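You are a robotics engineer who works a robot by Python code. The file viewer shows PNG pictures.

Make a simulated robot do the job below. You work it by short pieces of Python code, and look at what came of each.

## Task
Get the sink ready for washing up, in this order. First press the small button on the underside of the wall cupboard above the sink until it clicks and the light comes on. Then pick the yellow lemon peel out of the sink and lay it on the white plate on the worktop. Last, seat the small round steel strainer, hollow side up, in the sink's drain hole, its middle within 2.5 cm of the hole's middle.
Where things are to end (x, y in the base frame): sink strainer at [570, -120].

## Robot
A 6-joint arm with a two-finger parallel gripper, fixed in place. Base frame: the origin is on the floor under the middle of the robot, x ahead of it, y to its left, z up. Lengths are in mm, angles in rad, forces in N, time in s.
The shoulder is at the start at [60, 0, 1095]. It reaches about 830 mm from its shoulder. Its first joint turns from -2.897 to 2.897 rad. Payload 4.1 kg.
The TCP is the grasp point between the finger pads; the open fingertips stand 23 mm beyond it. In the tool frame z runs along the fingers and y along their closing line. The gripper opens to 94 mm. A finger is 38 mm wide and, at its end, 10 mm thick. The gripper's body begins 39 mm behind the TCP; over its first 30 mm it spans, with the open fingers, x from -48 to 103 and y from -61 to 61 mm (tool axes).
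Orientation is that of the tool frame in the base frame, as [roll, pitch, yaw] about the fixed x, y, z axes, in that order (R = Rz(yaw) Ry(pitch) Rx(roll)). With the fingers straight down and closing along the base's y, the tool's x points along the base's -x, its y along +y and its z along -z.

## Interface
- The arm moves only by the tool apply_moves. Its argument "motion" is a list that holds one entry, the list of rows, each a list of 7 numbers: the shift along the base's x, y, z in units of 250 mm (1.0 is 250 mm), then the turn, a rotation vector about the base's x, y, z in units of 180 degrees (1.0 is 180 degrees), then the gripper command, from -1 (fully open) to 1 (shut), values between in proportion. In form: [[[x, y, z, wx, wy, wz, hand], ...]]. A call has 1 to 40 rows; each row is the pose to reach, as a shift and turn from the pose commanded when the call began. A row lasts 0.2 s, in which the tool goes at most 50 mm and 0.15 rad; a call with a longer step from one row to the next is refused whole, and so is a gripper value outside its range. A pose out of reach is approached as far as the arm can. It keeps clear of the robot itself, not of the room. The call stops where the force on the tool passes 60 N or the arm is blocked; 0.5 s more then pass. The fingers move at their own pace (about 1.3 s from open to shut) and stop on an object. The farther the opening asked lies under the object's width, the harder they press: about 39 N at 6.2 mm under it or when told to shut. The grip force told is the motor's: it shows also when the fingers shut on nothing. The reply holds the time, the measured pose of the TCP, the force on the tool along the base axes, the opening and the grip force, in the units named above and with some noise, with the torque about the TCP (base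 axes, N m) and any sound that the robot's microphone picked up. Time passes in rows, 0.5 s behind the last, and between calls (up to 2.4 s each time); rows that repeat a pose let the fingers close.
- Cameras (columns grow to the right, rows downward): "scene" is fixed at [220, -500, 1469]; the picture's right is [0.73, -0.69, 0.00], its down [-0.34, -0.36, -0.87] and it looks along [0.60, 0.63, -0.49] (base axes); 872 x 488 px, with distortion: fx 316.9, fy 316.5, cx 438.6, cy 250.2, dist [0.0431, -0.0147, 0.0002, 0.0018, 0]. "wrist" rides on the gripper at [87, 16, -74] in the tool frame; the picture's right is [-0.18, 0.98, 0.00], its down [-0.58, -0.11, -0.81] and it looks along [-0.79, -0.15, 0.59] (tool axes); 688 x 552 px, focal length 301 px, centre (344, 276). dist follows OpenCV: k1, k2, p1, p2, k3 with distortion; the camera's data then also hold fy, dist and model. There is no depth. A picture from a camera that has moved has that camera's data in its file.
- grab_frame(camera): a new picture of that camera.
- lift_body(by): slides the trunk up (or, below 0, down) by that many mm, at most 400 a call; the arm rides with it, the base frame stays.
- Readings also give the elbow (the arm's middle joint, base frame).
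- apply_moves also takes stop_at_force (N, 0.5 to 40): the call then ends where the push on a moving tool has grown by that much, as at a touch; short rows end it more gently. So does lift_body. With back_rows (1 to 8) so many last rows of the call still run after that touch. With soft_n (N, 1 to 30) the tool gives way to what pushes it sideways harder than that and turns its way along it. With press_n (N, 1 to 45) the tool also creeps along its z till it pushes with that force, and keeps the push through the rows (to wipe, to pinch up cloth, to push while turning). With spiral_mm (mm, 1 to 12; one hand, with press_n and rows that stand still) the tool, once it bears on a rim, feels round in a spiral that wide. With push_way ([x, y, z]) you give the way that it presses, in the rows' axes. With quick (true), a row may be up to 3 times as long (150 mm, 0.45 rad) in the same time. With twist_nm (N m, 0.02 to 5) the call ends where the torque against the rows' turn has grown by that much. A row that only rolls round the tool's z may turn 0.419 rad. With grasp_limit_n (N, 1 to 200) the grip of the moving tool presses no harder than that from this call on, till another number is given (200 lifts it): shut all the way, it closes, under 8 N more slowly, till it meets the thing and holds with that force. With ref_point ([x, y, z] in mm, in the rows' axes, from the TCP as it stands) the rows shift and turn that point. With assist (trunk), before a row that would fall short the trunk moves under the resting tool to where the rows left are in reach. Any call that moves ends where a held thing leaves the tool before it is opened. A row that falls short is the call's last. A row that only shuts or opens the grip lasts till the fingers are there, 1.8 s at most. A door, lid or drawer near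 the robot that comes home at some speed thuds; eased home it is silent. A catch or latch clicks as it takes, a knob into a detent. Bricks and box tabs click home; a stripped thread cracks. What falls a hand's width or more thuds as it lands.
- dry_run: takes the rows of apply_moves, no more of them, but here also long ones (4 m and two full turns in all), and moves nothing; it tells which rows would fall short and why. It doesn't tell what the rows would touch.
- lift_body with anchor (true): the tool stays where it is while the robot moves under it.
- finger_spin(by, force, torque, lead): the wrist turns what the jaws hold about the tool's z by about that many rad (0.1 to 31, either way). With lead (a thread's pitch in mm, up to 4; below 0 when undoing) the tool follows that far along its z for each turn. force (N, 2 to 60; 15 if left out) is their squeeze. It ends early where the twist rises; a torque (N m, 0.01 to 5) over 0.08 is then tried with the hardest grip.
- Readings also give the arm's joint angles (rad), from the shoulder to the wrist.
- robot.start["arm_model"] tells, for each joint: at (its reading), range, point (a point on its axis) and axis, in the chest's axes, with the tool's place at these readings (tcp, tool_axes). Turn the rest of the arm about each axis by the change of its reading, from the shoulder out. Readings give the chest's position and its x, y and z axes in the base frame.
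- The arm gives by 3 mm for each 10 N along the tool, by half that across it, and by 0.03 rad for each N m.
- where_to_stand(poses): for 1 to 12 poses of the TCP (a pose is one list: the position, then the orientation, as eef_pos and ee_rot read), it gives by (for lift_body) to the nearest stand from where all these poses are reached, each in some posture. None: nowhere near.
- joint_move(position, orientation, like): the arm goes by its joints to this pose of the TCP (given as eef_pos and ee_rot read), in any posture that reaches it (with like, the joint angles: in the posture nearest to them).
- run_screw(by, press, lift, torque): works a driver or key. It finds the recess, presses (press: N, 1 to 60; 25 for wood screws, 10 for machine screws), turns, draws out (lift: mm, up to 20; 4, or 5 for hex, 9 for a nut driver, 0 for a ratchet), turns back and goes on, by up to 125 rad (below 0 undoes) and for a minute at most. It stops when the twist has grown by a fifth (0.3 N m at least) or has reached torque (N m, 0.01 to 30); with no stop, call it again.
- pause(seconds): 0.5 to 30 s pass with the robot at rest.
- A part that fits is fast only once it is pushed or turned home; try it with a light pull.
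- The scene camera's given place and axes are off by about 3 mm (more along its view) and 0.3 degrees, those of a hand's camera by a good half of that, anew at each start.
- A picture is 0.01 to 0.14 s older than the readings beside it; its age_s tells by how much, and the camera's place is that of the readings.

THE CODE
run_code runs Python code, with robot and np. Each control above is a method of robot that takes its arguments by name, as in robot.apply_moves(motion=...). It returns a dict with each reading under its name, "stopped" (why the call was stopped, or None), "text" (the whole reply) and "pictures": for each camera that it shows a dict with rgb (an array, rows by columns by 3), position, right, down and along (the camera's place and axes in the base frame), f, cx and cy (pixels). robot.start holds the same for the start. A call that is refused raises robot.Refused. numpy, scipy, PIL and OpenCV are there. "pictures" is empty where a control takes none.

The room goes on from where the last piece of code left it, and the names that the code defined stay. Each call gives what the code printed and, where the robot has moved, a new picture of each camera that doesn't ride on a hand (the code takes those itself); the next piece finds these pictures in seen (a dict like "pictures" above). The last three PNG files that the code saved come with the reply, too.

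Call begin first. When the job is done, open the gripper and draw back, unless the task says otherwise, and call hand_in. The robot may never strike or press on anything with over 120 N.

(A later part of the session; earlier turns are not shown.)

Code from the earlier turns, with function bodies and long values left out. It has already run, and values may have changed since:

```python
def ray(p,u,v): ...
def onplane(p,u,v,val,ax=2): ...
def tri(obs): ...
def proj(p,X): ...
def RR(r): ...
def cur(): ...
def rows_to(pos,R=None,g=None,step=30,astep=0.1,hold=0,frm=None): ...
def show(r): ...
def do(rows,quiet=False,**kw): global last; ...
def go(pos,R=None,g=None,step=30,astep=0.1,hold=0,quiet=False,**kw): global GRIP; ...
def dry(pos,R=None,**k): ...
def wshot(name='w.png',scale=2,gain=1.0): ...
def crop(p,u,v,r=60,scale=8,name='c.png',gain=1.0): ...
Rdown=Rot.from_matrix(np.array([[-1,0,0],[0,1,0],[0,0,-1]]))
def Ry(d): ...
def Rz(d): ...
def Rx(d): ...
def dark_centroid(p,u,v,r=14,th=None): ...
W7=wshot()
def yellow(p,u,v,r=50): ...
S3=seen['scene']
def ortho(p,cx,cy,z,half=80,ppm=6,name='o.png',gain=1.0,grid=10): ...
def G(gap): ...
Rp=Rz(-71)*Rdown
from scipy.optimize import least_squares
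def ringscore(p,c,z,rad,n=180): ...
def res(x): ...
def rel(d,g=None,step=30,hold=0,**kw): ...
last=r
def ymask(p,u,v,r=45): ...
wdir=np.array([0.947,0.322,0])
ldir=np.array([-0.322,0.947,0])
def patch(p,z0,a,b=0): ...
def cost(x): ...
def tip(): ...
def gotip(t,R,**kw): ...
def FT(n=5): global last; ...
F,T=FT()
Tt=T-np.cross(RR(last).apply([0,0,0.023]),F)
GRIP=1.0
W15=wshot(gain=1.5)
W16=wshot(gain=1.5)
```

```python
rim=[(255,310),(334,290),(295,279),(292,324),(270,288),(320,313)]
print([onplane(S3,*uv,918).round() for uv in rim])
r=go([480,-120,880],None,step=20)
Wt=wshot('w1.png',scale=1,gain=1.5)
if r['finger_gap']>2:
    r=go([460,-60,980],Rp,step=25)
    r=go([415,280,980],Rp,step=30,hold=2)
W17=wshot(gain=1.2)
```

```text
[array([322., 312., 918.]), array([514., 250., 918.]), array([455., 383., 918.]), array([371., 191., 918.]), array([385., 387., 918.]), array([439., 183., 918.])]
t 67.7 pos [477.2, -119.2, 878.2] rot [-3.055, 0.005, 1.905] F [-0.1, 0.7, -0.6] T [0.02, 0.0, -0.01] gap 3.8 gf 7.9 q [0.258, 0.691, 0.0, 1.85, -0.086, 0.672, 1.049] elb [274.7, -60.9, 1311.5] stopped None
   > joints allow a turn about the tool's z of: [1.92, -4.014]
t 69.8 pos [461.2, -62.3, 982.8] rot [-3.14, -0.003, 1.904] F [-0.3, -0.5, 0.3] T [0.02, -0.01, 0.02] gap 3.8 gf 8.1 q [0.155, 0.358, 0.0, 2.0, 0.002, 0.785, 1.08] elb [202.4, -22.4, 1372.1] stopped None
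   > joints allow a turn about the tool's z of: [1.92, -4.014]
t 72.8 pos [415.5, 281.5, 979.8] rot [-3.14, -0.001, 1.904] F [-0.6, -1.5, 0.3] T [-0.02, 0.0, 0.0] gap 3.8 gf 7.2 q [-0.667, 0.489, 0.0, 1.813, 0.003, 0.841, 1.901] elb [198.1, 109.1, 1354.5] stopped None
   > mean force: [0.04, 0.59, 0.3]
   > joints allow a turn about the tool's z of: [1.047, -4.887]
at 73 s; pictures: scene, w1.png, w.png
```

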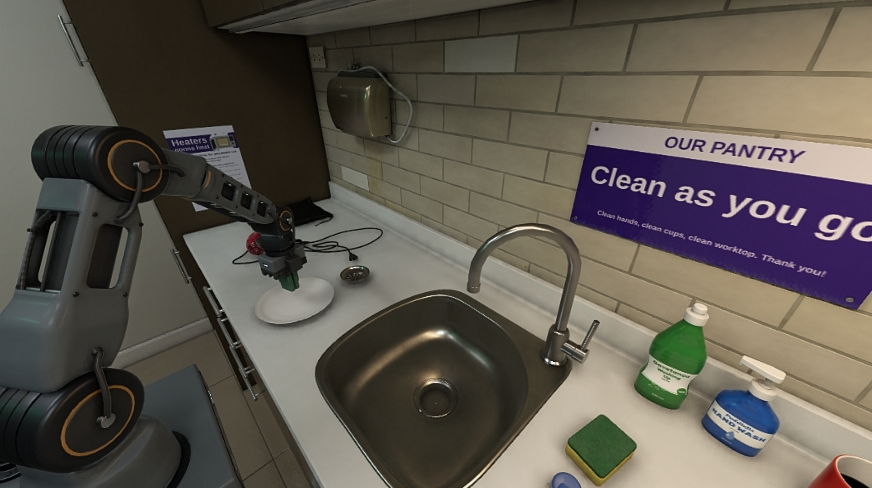

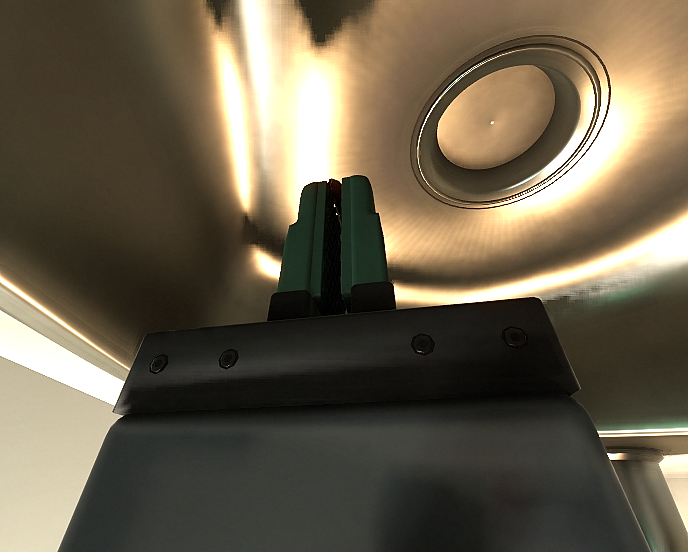

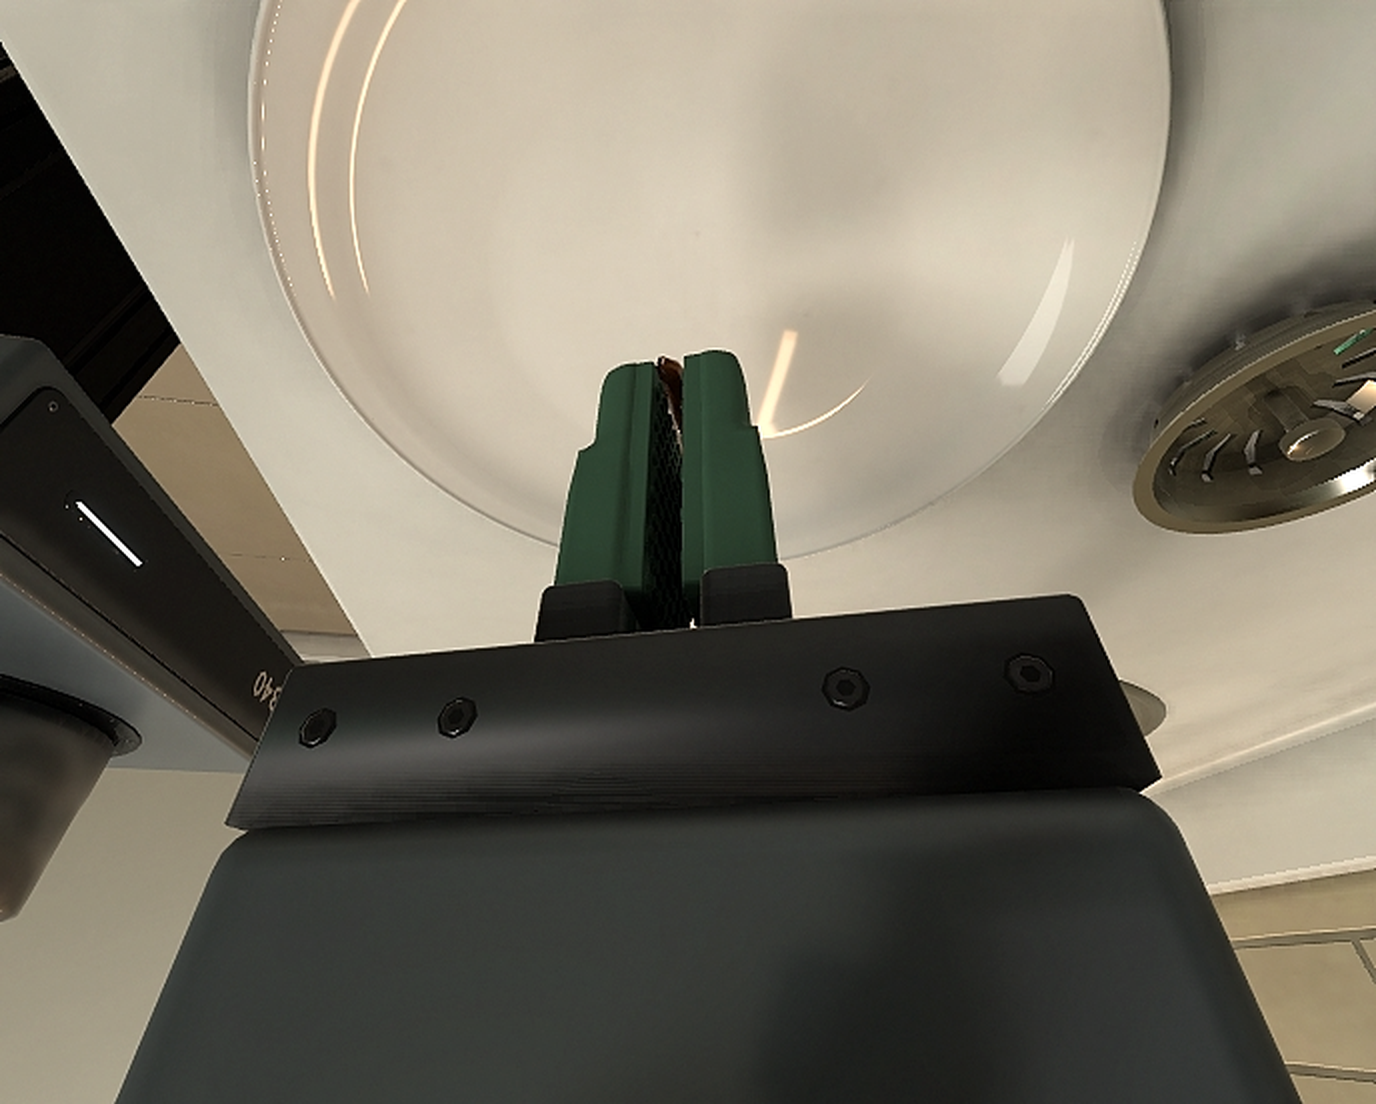

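```python
r=go([416,284,946],None,step=5,stop_at_force=2.5)
if not r['stopped']:
    r=rel([0,0,-24],step=0.8,stop_at_force=2.0)
print(tip())
W18=wshot(gain=1.2)
```

```text
t 77.4 pos [416.6, 284.0, 945.7] rot [-3.14, -0.003, 1.904] F [0.0, 0.3, -0.4] T [0.02, 0.0, 0.01] gap 3.8 gf 8.1 q [-0.67, 0.557, 0.0, 1.82, 0.005, 0.766, 1.902] elb [214.3, 121.3, 1341.7] stopped None
   > joints allow a turn about the tool's z of: [1.047, -4.887]
t 82.0 pos [415.8, 283.7, 931.4] rot [-3.14, -0.003, 1.904] F [0.5, -0.1, 1.4] T [0.0, 0.0, 0.02] gap 3.8 gf 8.0 q [-0.67, 0.586, 0.0, 1.822, 0.005, 0.733, 1.904] elb [221.8, 126.4, 1334.9] stopped stopped in row 20: the force on the tool changed by as much as was asked; the commanded pose now lies on the row's line, as far along as the tool got
   > joints allow a turn about the tool's z of: [1.047, -4.887]
   > stopped in row 20: the force on the tool changed by as much as was asked; the commanded pose now lies on the row's line, as far along as the tool got
[415.743 283.753 908.4  ]
at 82 s; pictures: scene, w.png
```

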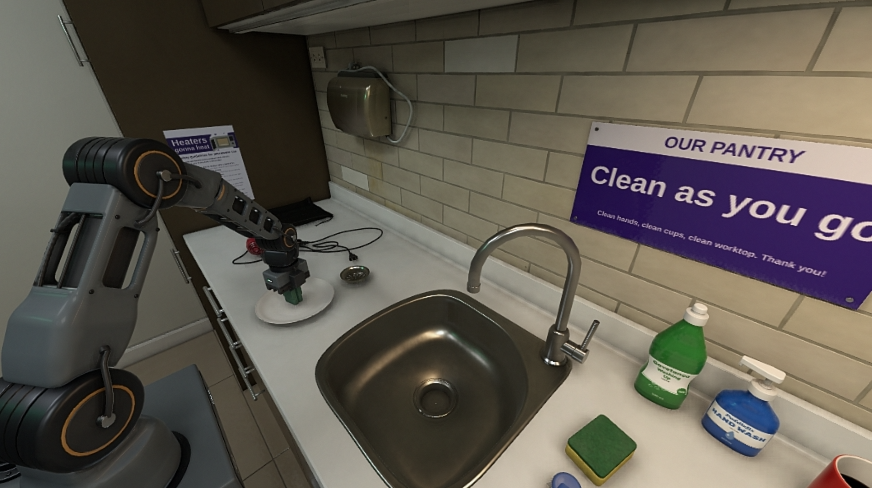

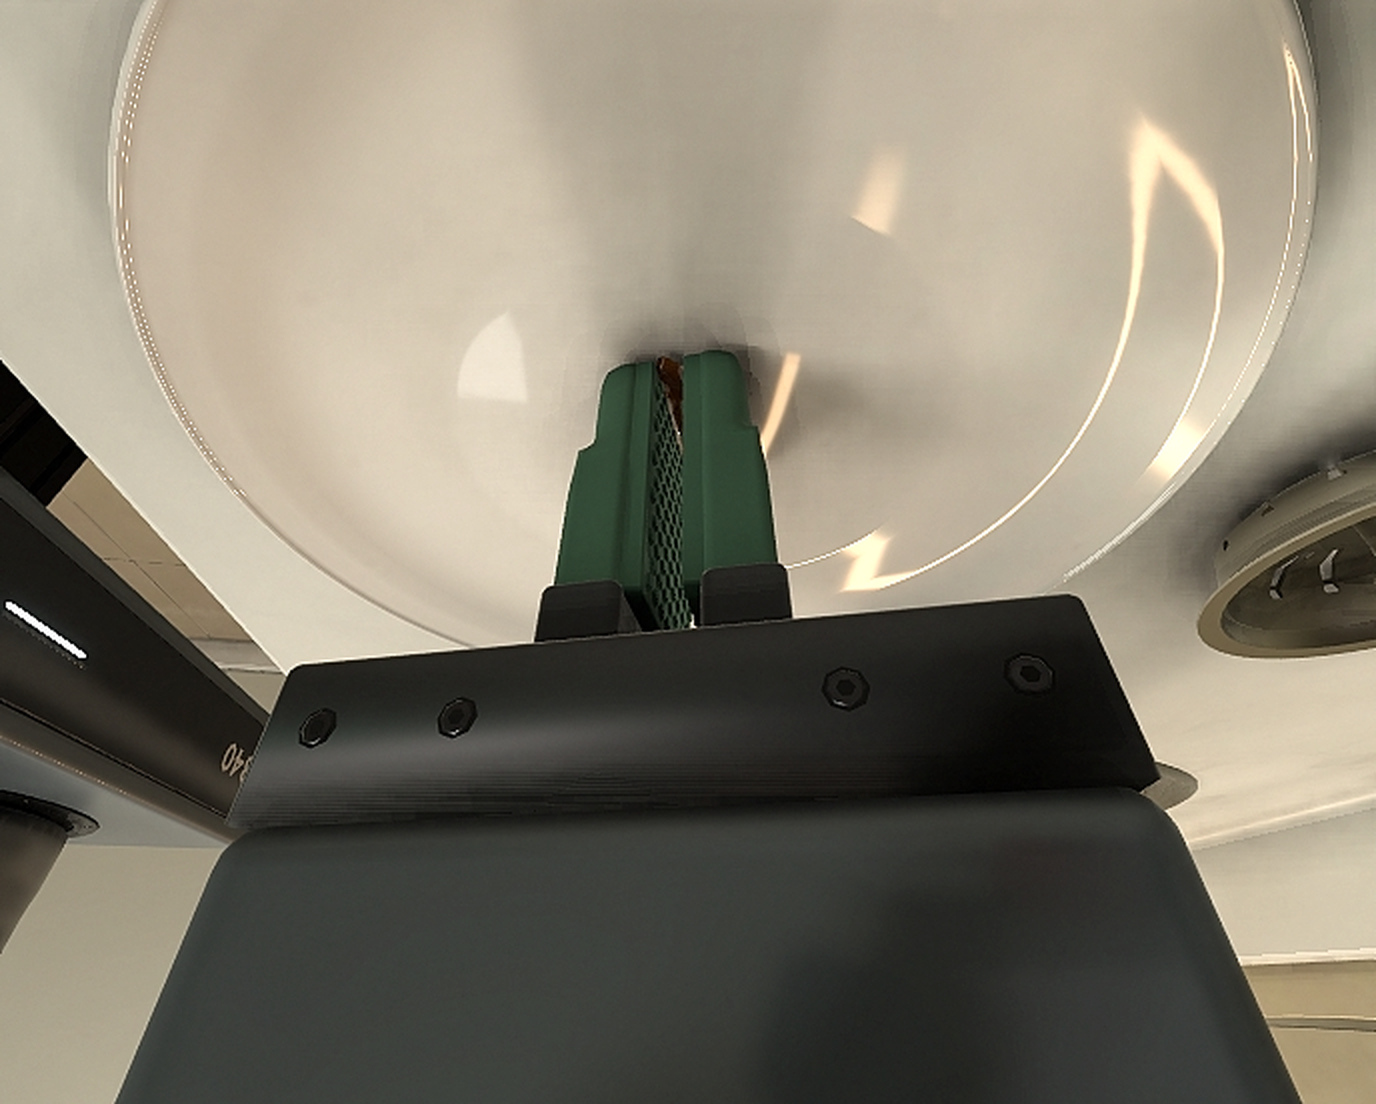

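```python
rows=[[0,0,1/250,0,0,0,1.0]]+[[0,0,1/250,0,0,0,G(g)] for g in (8,12,16,20,26,32,32,32)]
r=do(rows);GRIP=G(32)
W19=wshot('w1.png',gain=1.2)
r=rel([0,0,50],step=10,hold=2)
W20=wshot(gain=1.2)
```

```text
t 86.8 pos [415.9, 283.2, 931.5] rot [-3.139, -0.004, 1.904] F [0.2, 0.7, -0.3] T [-0.01, 0.02, 0.02] gap 31.9 gf 0.0 q [-0.67, 0.583, 0.0, 1.826, 0.003, 0.733, 1.902] elb [219.9, 125.8, 1335.5] stopped None
   > mean force: [-0.03, -0.18, -0.11]
   > joints allow a turn about the tool's z of: [1.047, -4.887]
t 88.4 pos [416.5, 283.4, 982.6] rot [-3.139, -0.004, 1.904] F [0.2, -0.6, -0.6] T [-0.01, 0.0, 0.0] gap 31.9 gf 0.1 q [-0.67, 0.483, 0.0, 1.805, 0.003, 0.853, 1.904] elb [198.3, 109.8, 1353.5] stopped None
   > mean force: [0.39, -0.32, 0.14]
   > joints allow a turn about the tool's z of: [1.047, -4.887]
at 88 s; pictures: scene, w1.png, w.png
```

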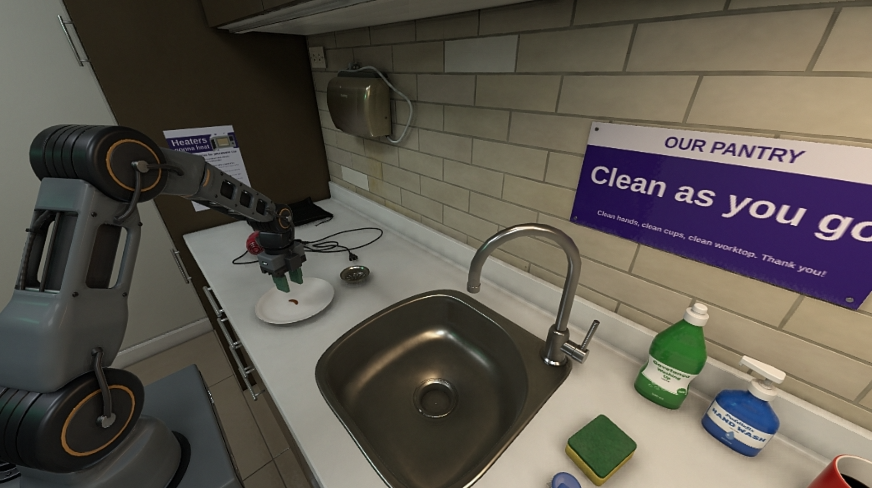

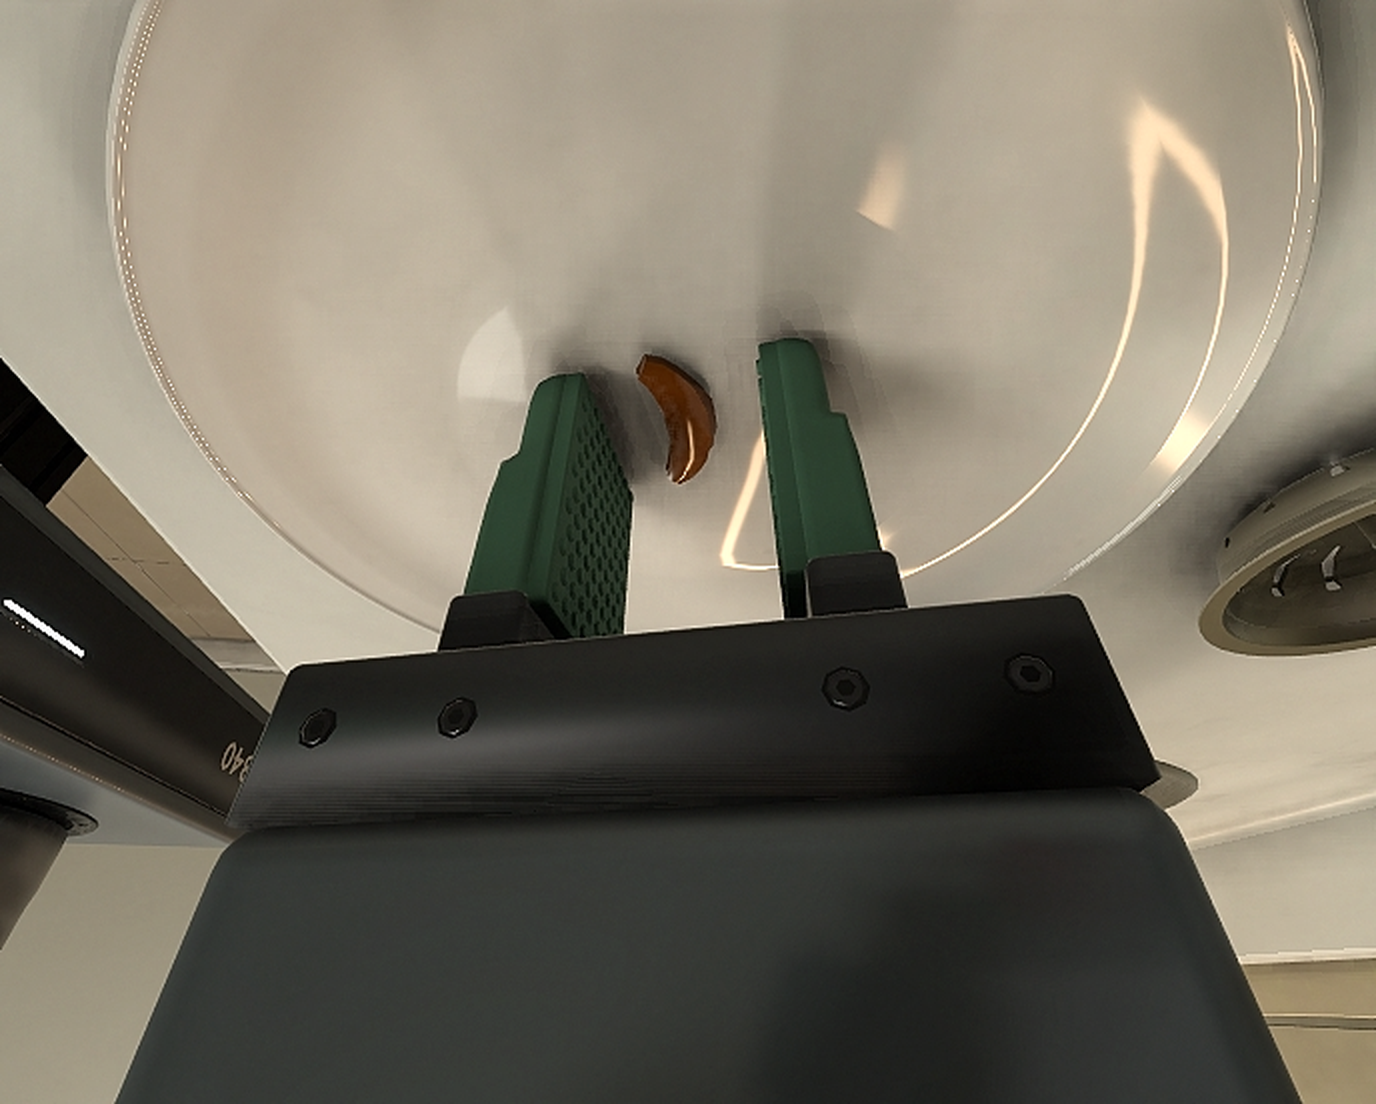

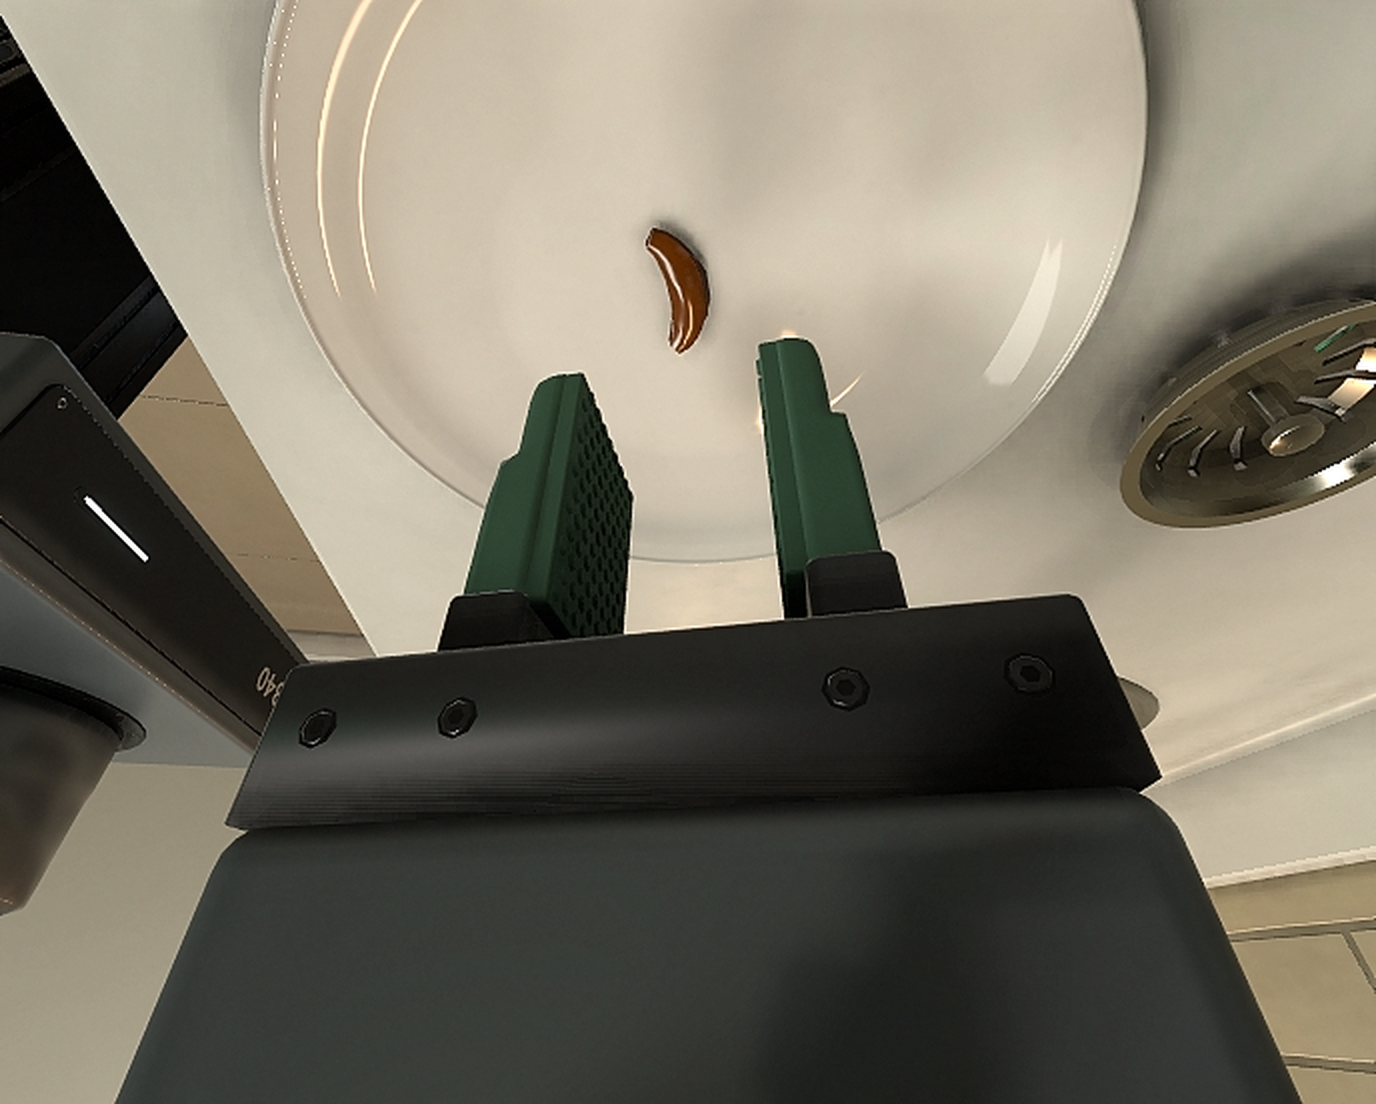

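```python
r=go([480,275,1030],Rz(-35)*Rdown,g=-1)
r=go([580,273,1010],Rdown,hold=3)
W21=wshot(gain=1.3)
u,v=proj(W21,[596,273,920])[0];crop(W21,int(u),int(v),90,6,gain=1.8)
```

```text
t 90.2 pos [480.0, 274.2, 1029.9] rot [3.141, 0.0, 2.528] F [-0.4, 0.1, 0.6] T [-0.02, 0.04, -0.01] gap 94.2 gf 0.1 q [-0.578, 0.538, 0.0, 1.555, 0.0, 1.047, 1.192] elb [219.3, 100.9, 1342.2] stopped None
   > joints allow a turn about the tool's z of: [1.745, -4.189]
t 92.2 pos [579.9, 275.4, 1009.8] rot [3.138, 0.003, -3.14] F [-0.4, 0.7, -0.3] T [0.0, 0.01, -0.03] gap 94.2 gf 0.1 q [-0.485, 0.852, 0.0, 1.084, 0.003, 1.201, 0.482] elb [289.4, 119.4, 1274.1] stopped None
   > mean force: [0.35, 0.05, -0.18]
   > joints allow a turn about the tool's z of: [2.443, -3.491]
at 92 s; pictures: scene, w.png, c.png
```

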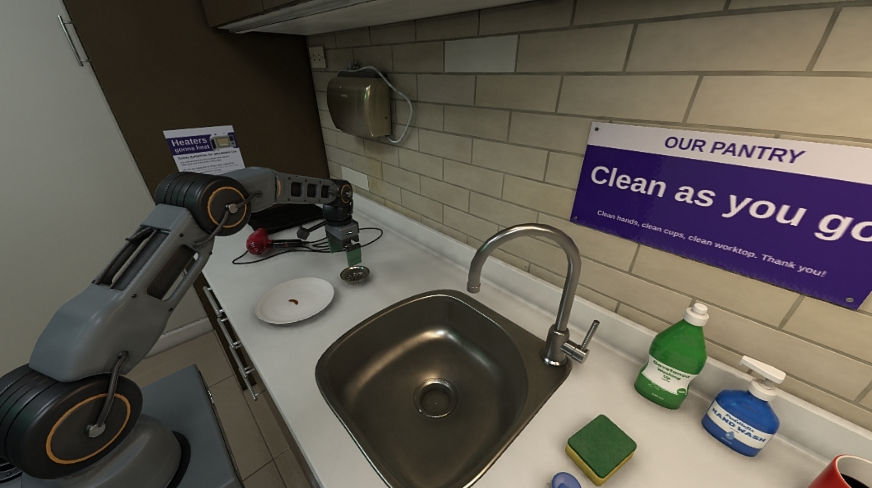

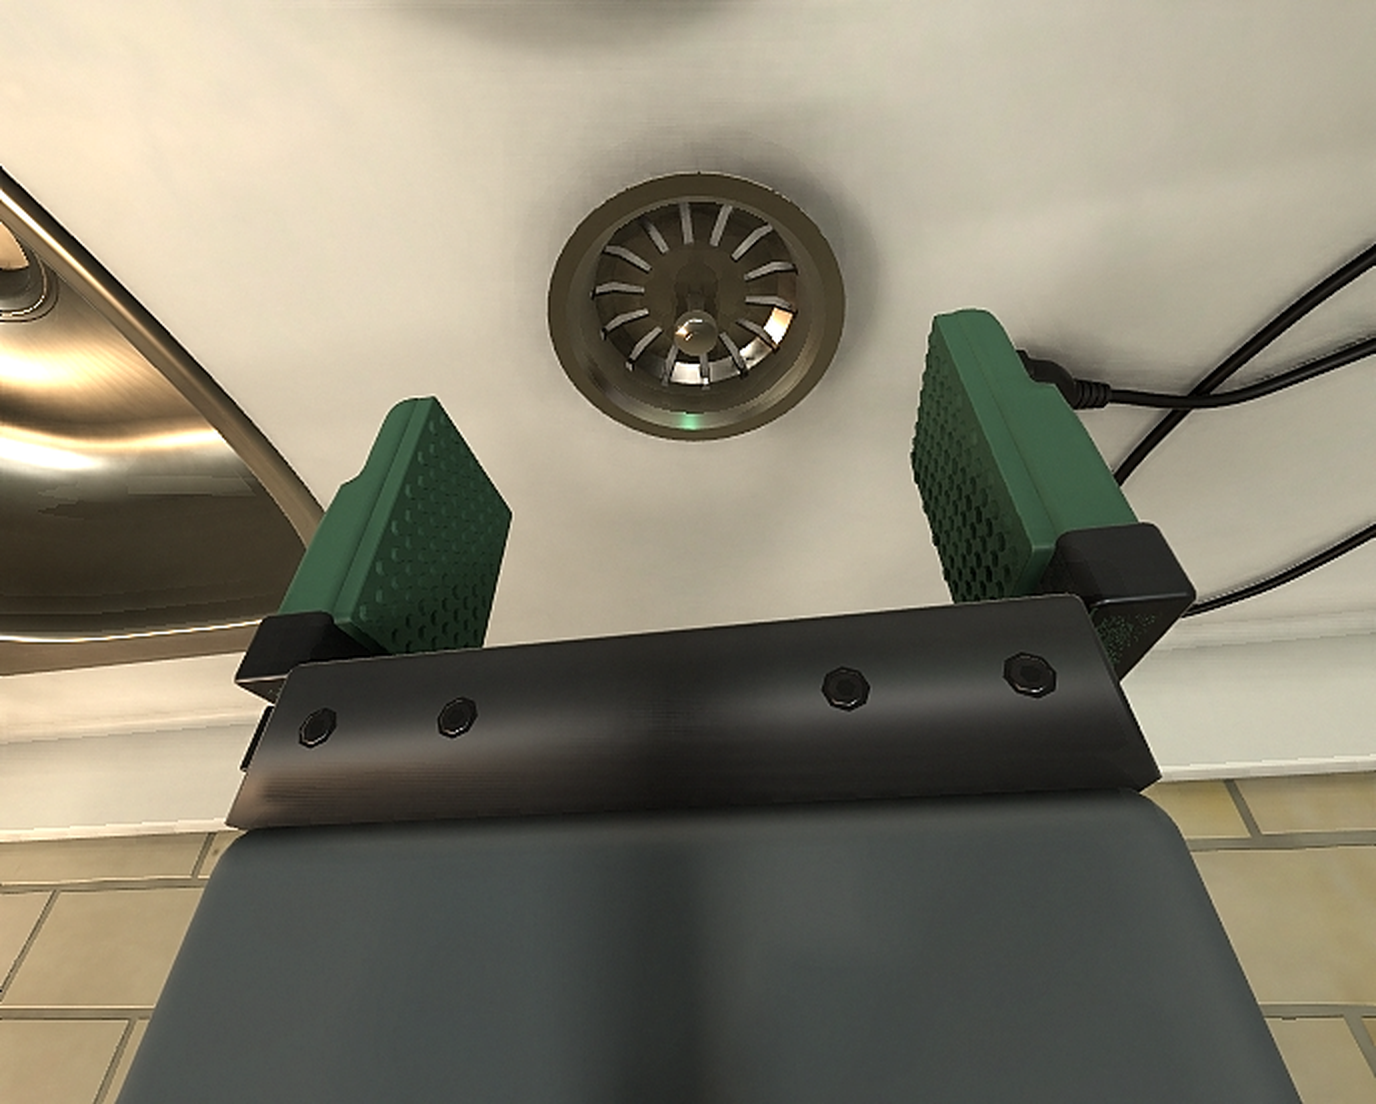

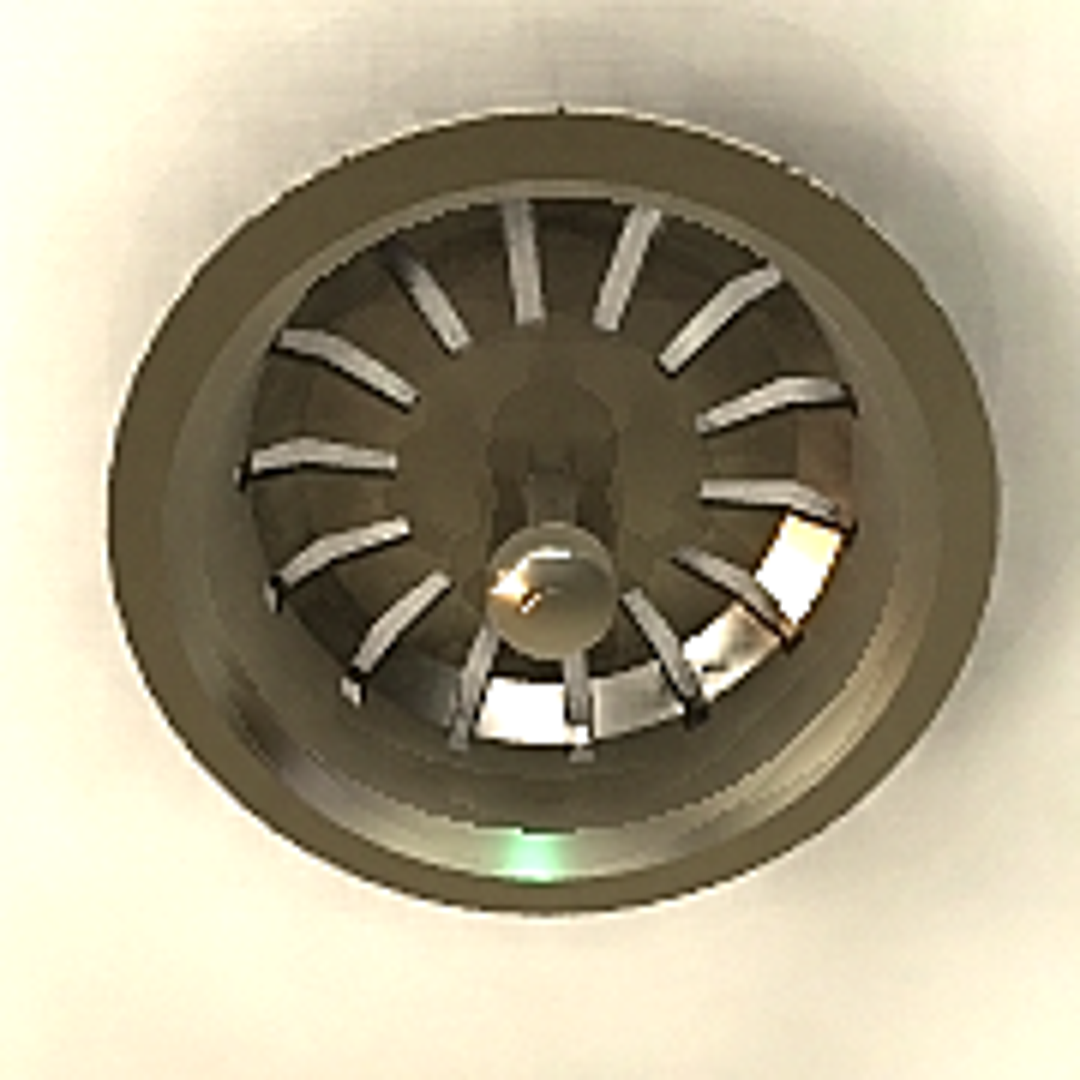

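```python
print('knob',tri([(W21,347.7,166),(W20,646.5,217),(W17,656,219.5)]),tri([(W21,347.7,166),(W20,646.5,217),(W7,589,142)]))
sp={'21':(W21,[(548,303),(845,300),(697,172),(690,440),(592,210),(803,212),(592,400),(800,400)]),
 '20':(W20,[(1120,490),(1180,527),(1300,505),(1200,385),(1330,318),(1370,472)]),
 '18':(W18,[(1198,625),(1250,657),(1370,648),(1280,550),(1370,512)]),
 '7':(W7,[(1094,310),(1267,235),(1225,208),(1130,346),(1220,312),(1140,240)])}
def res(x):
    o=[]
    for p,l in sp.values():
        for u,v in l:
            X=onplane(p,u/2-.25,v/2-.25,x[2]);o.append(np.hypot(X[0]-x[0],X[1]-x[1])-x[3])
    return o
s=least_squares(res,[596,273,920,43],loss='soft_l1');print(s.x,np.round(s.fun,1))
crop(W20,625,205,62,9,name='c1.png',gain=2)
_=ortho(W21,596,273,s.x[2],half=60,ppm=8,gain=1.8)
```

```text
knob (array([600.825, 273.051, 920.802]), array([0.231, 0.443, 0.623])) (array([599.548, 273.473, 922.829]), array([0.445, 0.844, 1.102]))
[600.49  273.309 920.917  44.302] [ 0.7  0.2  0.4  0.6  0.9  0.1 -0.1  0.   1.1  1.  -0.8 -0.5 -0.6 -3.
 -0.8 -1.1 -0.8 -0.5 -1.6 -0.3  0.4 -0.5  0.8  1.9  1.4]
at 92 s; pictures: c1.png, o.png
```

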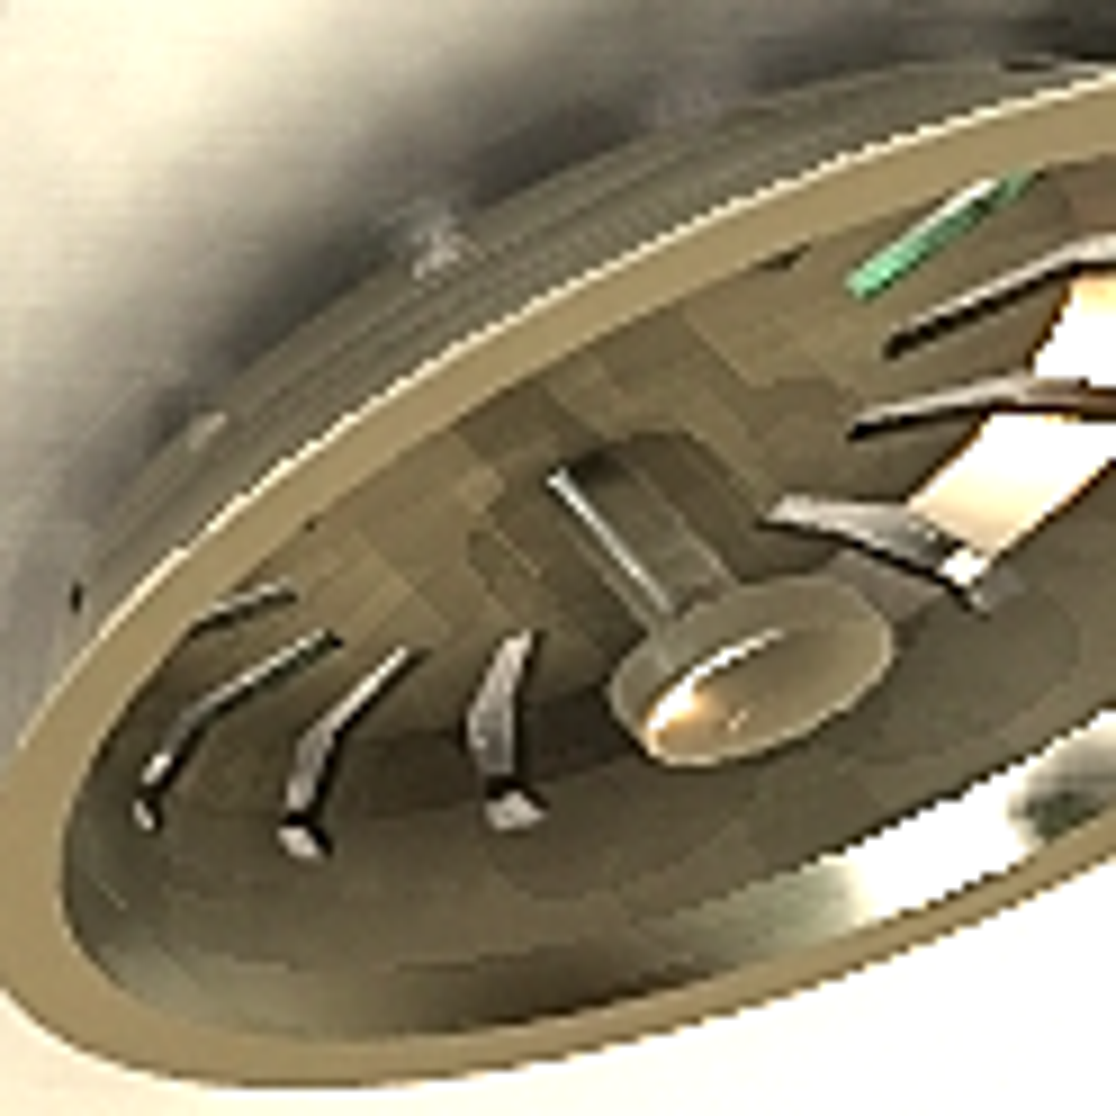

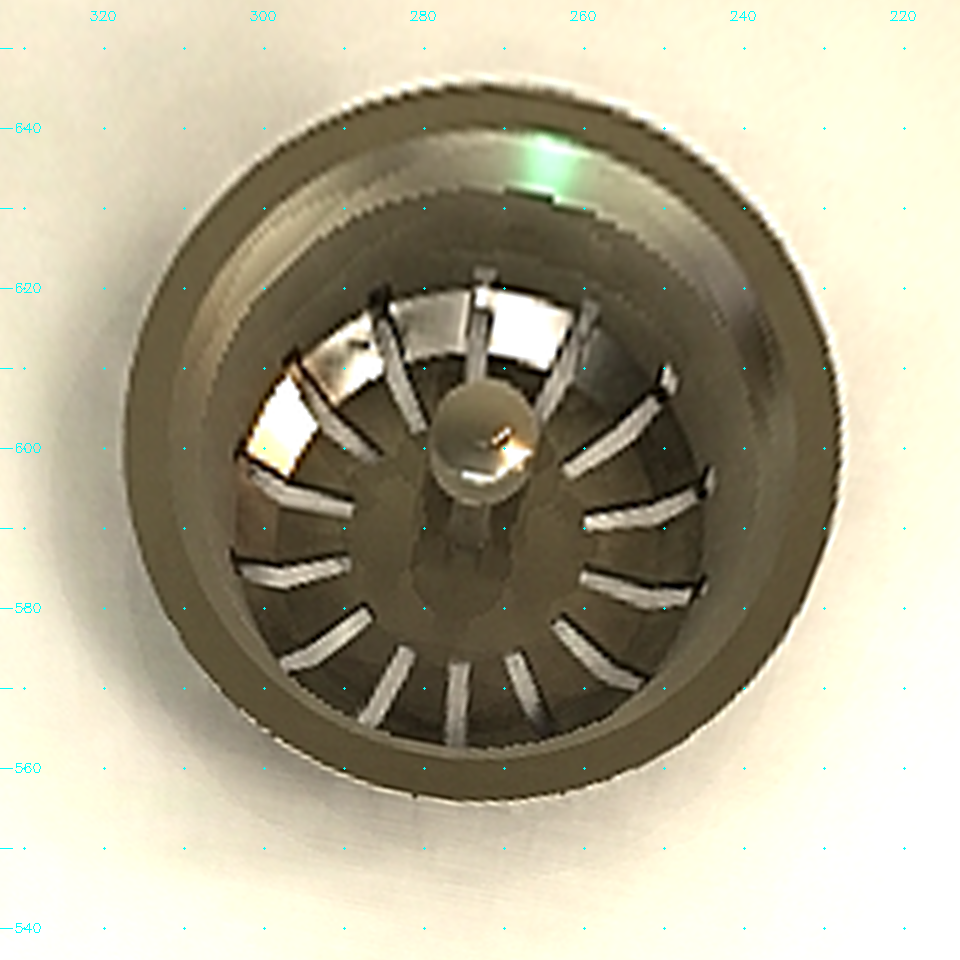

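```python
r=go([600.5,273.2,985],Rdown,g=G(25),step=15,hold=4)
r=go([600.5,273.2,960],Rdown,step=8,hold=2,stop_at_force=3)
W22=wshot(gain=1.4)
print(proj(W22,[600.6,273.2,921])*2)
_=ortho(W22,600,273,921,half=60,ppm=8,gain=1.8)
```

```text
t 94.1 pos [599.6, 272.9, 988.1] rot [3.14, 0.001, -3.14] F [-0.5, -0.7, 0.4] T [-0.01, 0.01, 0.01] gap 75.1 gf 0.2 q [-0.468, 0.953, 0.0, 0.969, 0.002, 1.216, 0.464] elb [305.4, 126.1, 1247.0] stopped None
   > mean force: [0.15, 0.15, 0.09]
   > joints allow a turn about the tool's z of: [2.443, -3.491]
t 96.2 pos [600.4, 270.8, 957.6] rot [3.141, 0.001, 3.138] F [-0.8, -0.4, 0.3] T [0.0, -0.02, -0.01] gap 41.8 gf 0.1 q [-0.464, 0.993, 0.0, 0.988, 0.002, 1.161, 0.468] elb [312.5, 128.6, 1235.4] stopped None
   > mean force: [0.03, 0.05, -0.26]
   > joints allow a turn about the tool's z of: [2.443, -3.491]
[[695.49  383.344]]
at 96 s; pictures: scene, w.png, o.png
```

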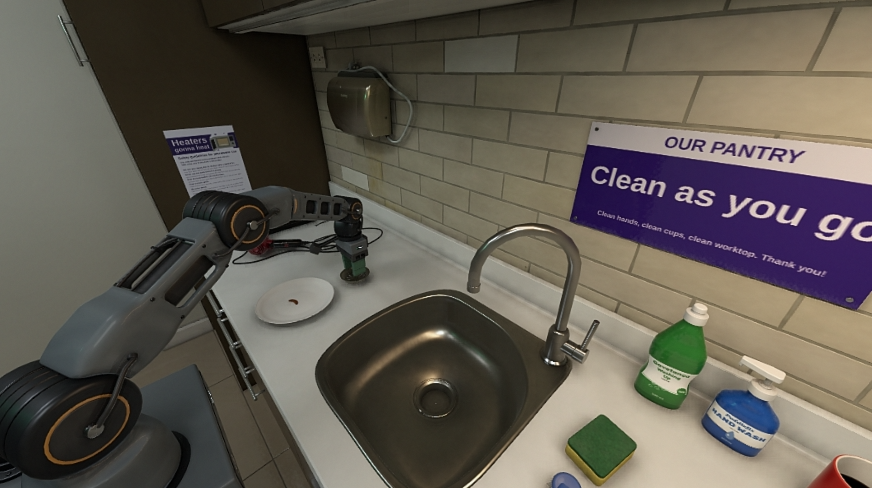

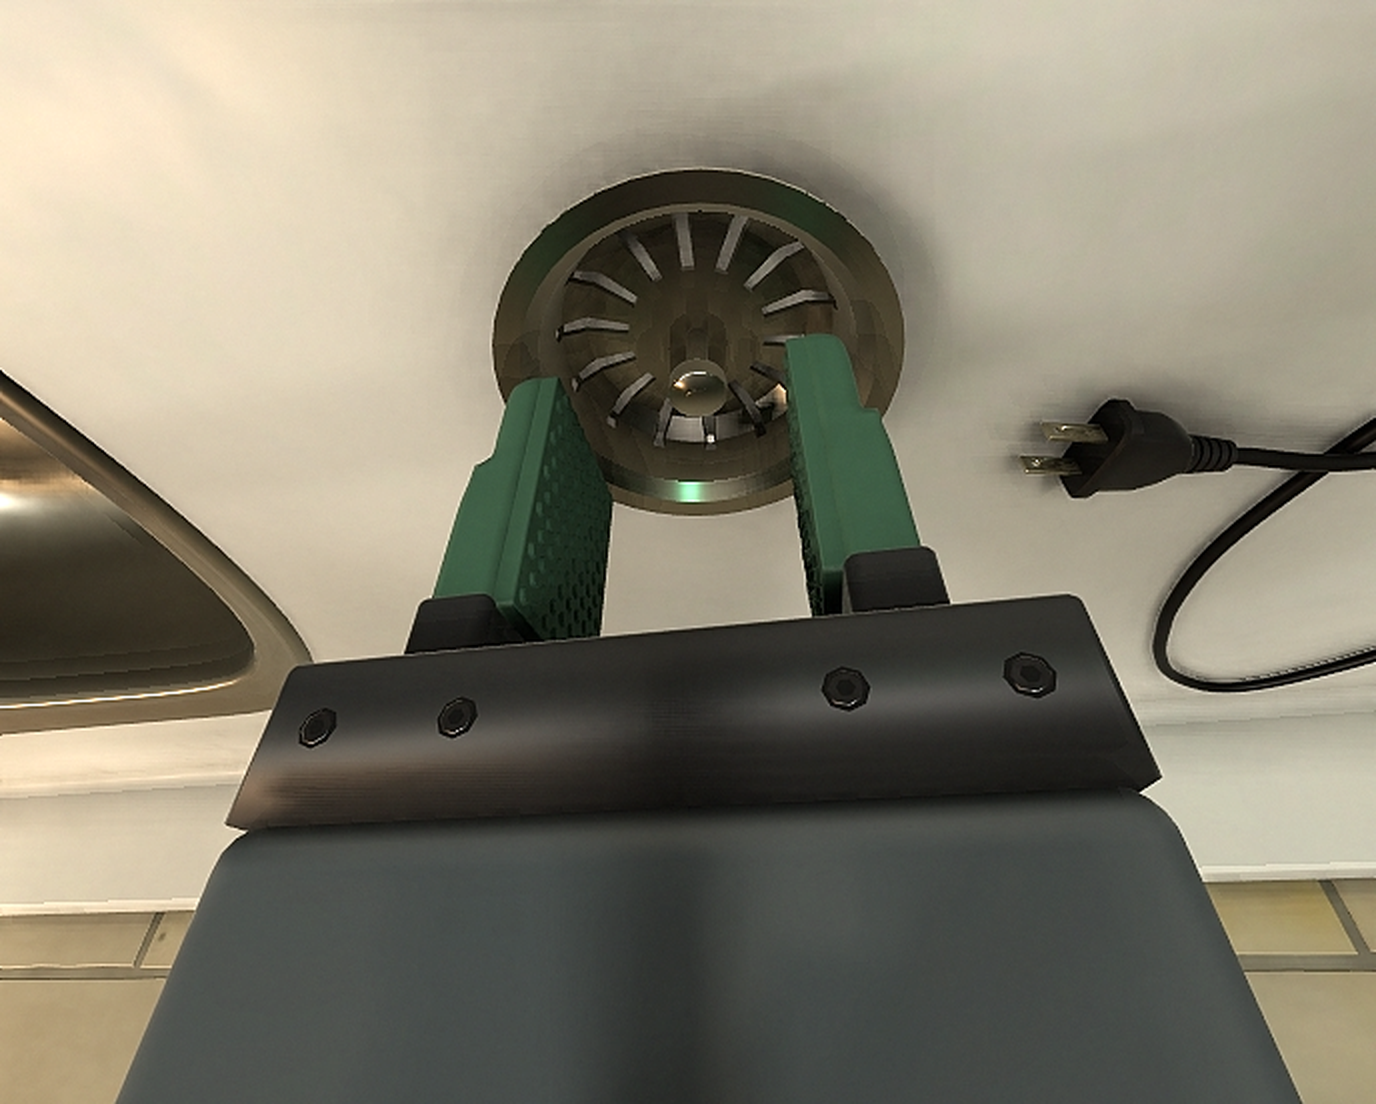

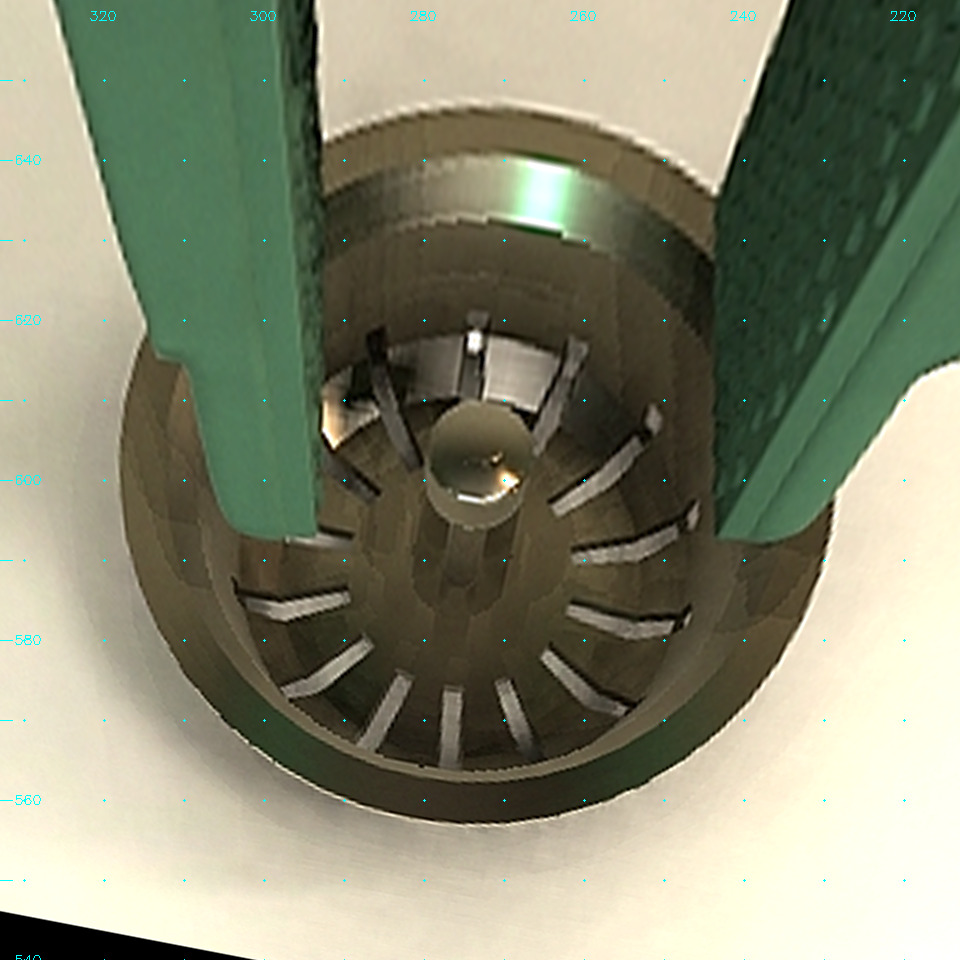

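```python
r=go([601,273.4,956],Rdown,hold=5,grasp_limit_n=15)
if abs(r['finger_gap']-25)<2:
    r=go([601,273.4,935],Rdown,step=1.5,hold=1,stop_at_force=2.5)
print(tip())
W23=wshot(gain=1.5)
```

```text
t 98.5 pos [601.0, 276.1, 955.7] rot [-3.141, 0.001, -3.136] F [-0.2, -0.3, 0.3] T [-0.01, -0.02, -0.03] gap 25.2 gf 0.0 q [-0.469, 1.007, 0.0, 0.965, 0.0, 1.169, 0.464] elb [310.6, 130.1, 1229.6] stopped None
   > mean force: [-0.09, 0.19, 0.12]
   > joints allow a turn about the tool's z of: [2.443, -3.491]
t 101.8 pos [601.9, 270.9, 936.0] rot [-3.14, 0.0, 3.139] F [0.7, -0.4, -0.3] T [0.0, 0.02, 0.0] gap 25.2 gf 0.0 q [-0.464, 1.031, 0.0, 0.983, 0.0, 1.127, 0.468] elb [315.7, 130.1, 1220.4] stopped None
   > joints allow a turn about the tool's z of: [2.443, -3.491]
[601.9   270.863 913.   ]
at 102 s; pictures: scene, w.png
```

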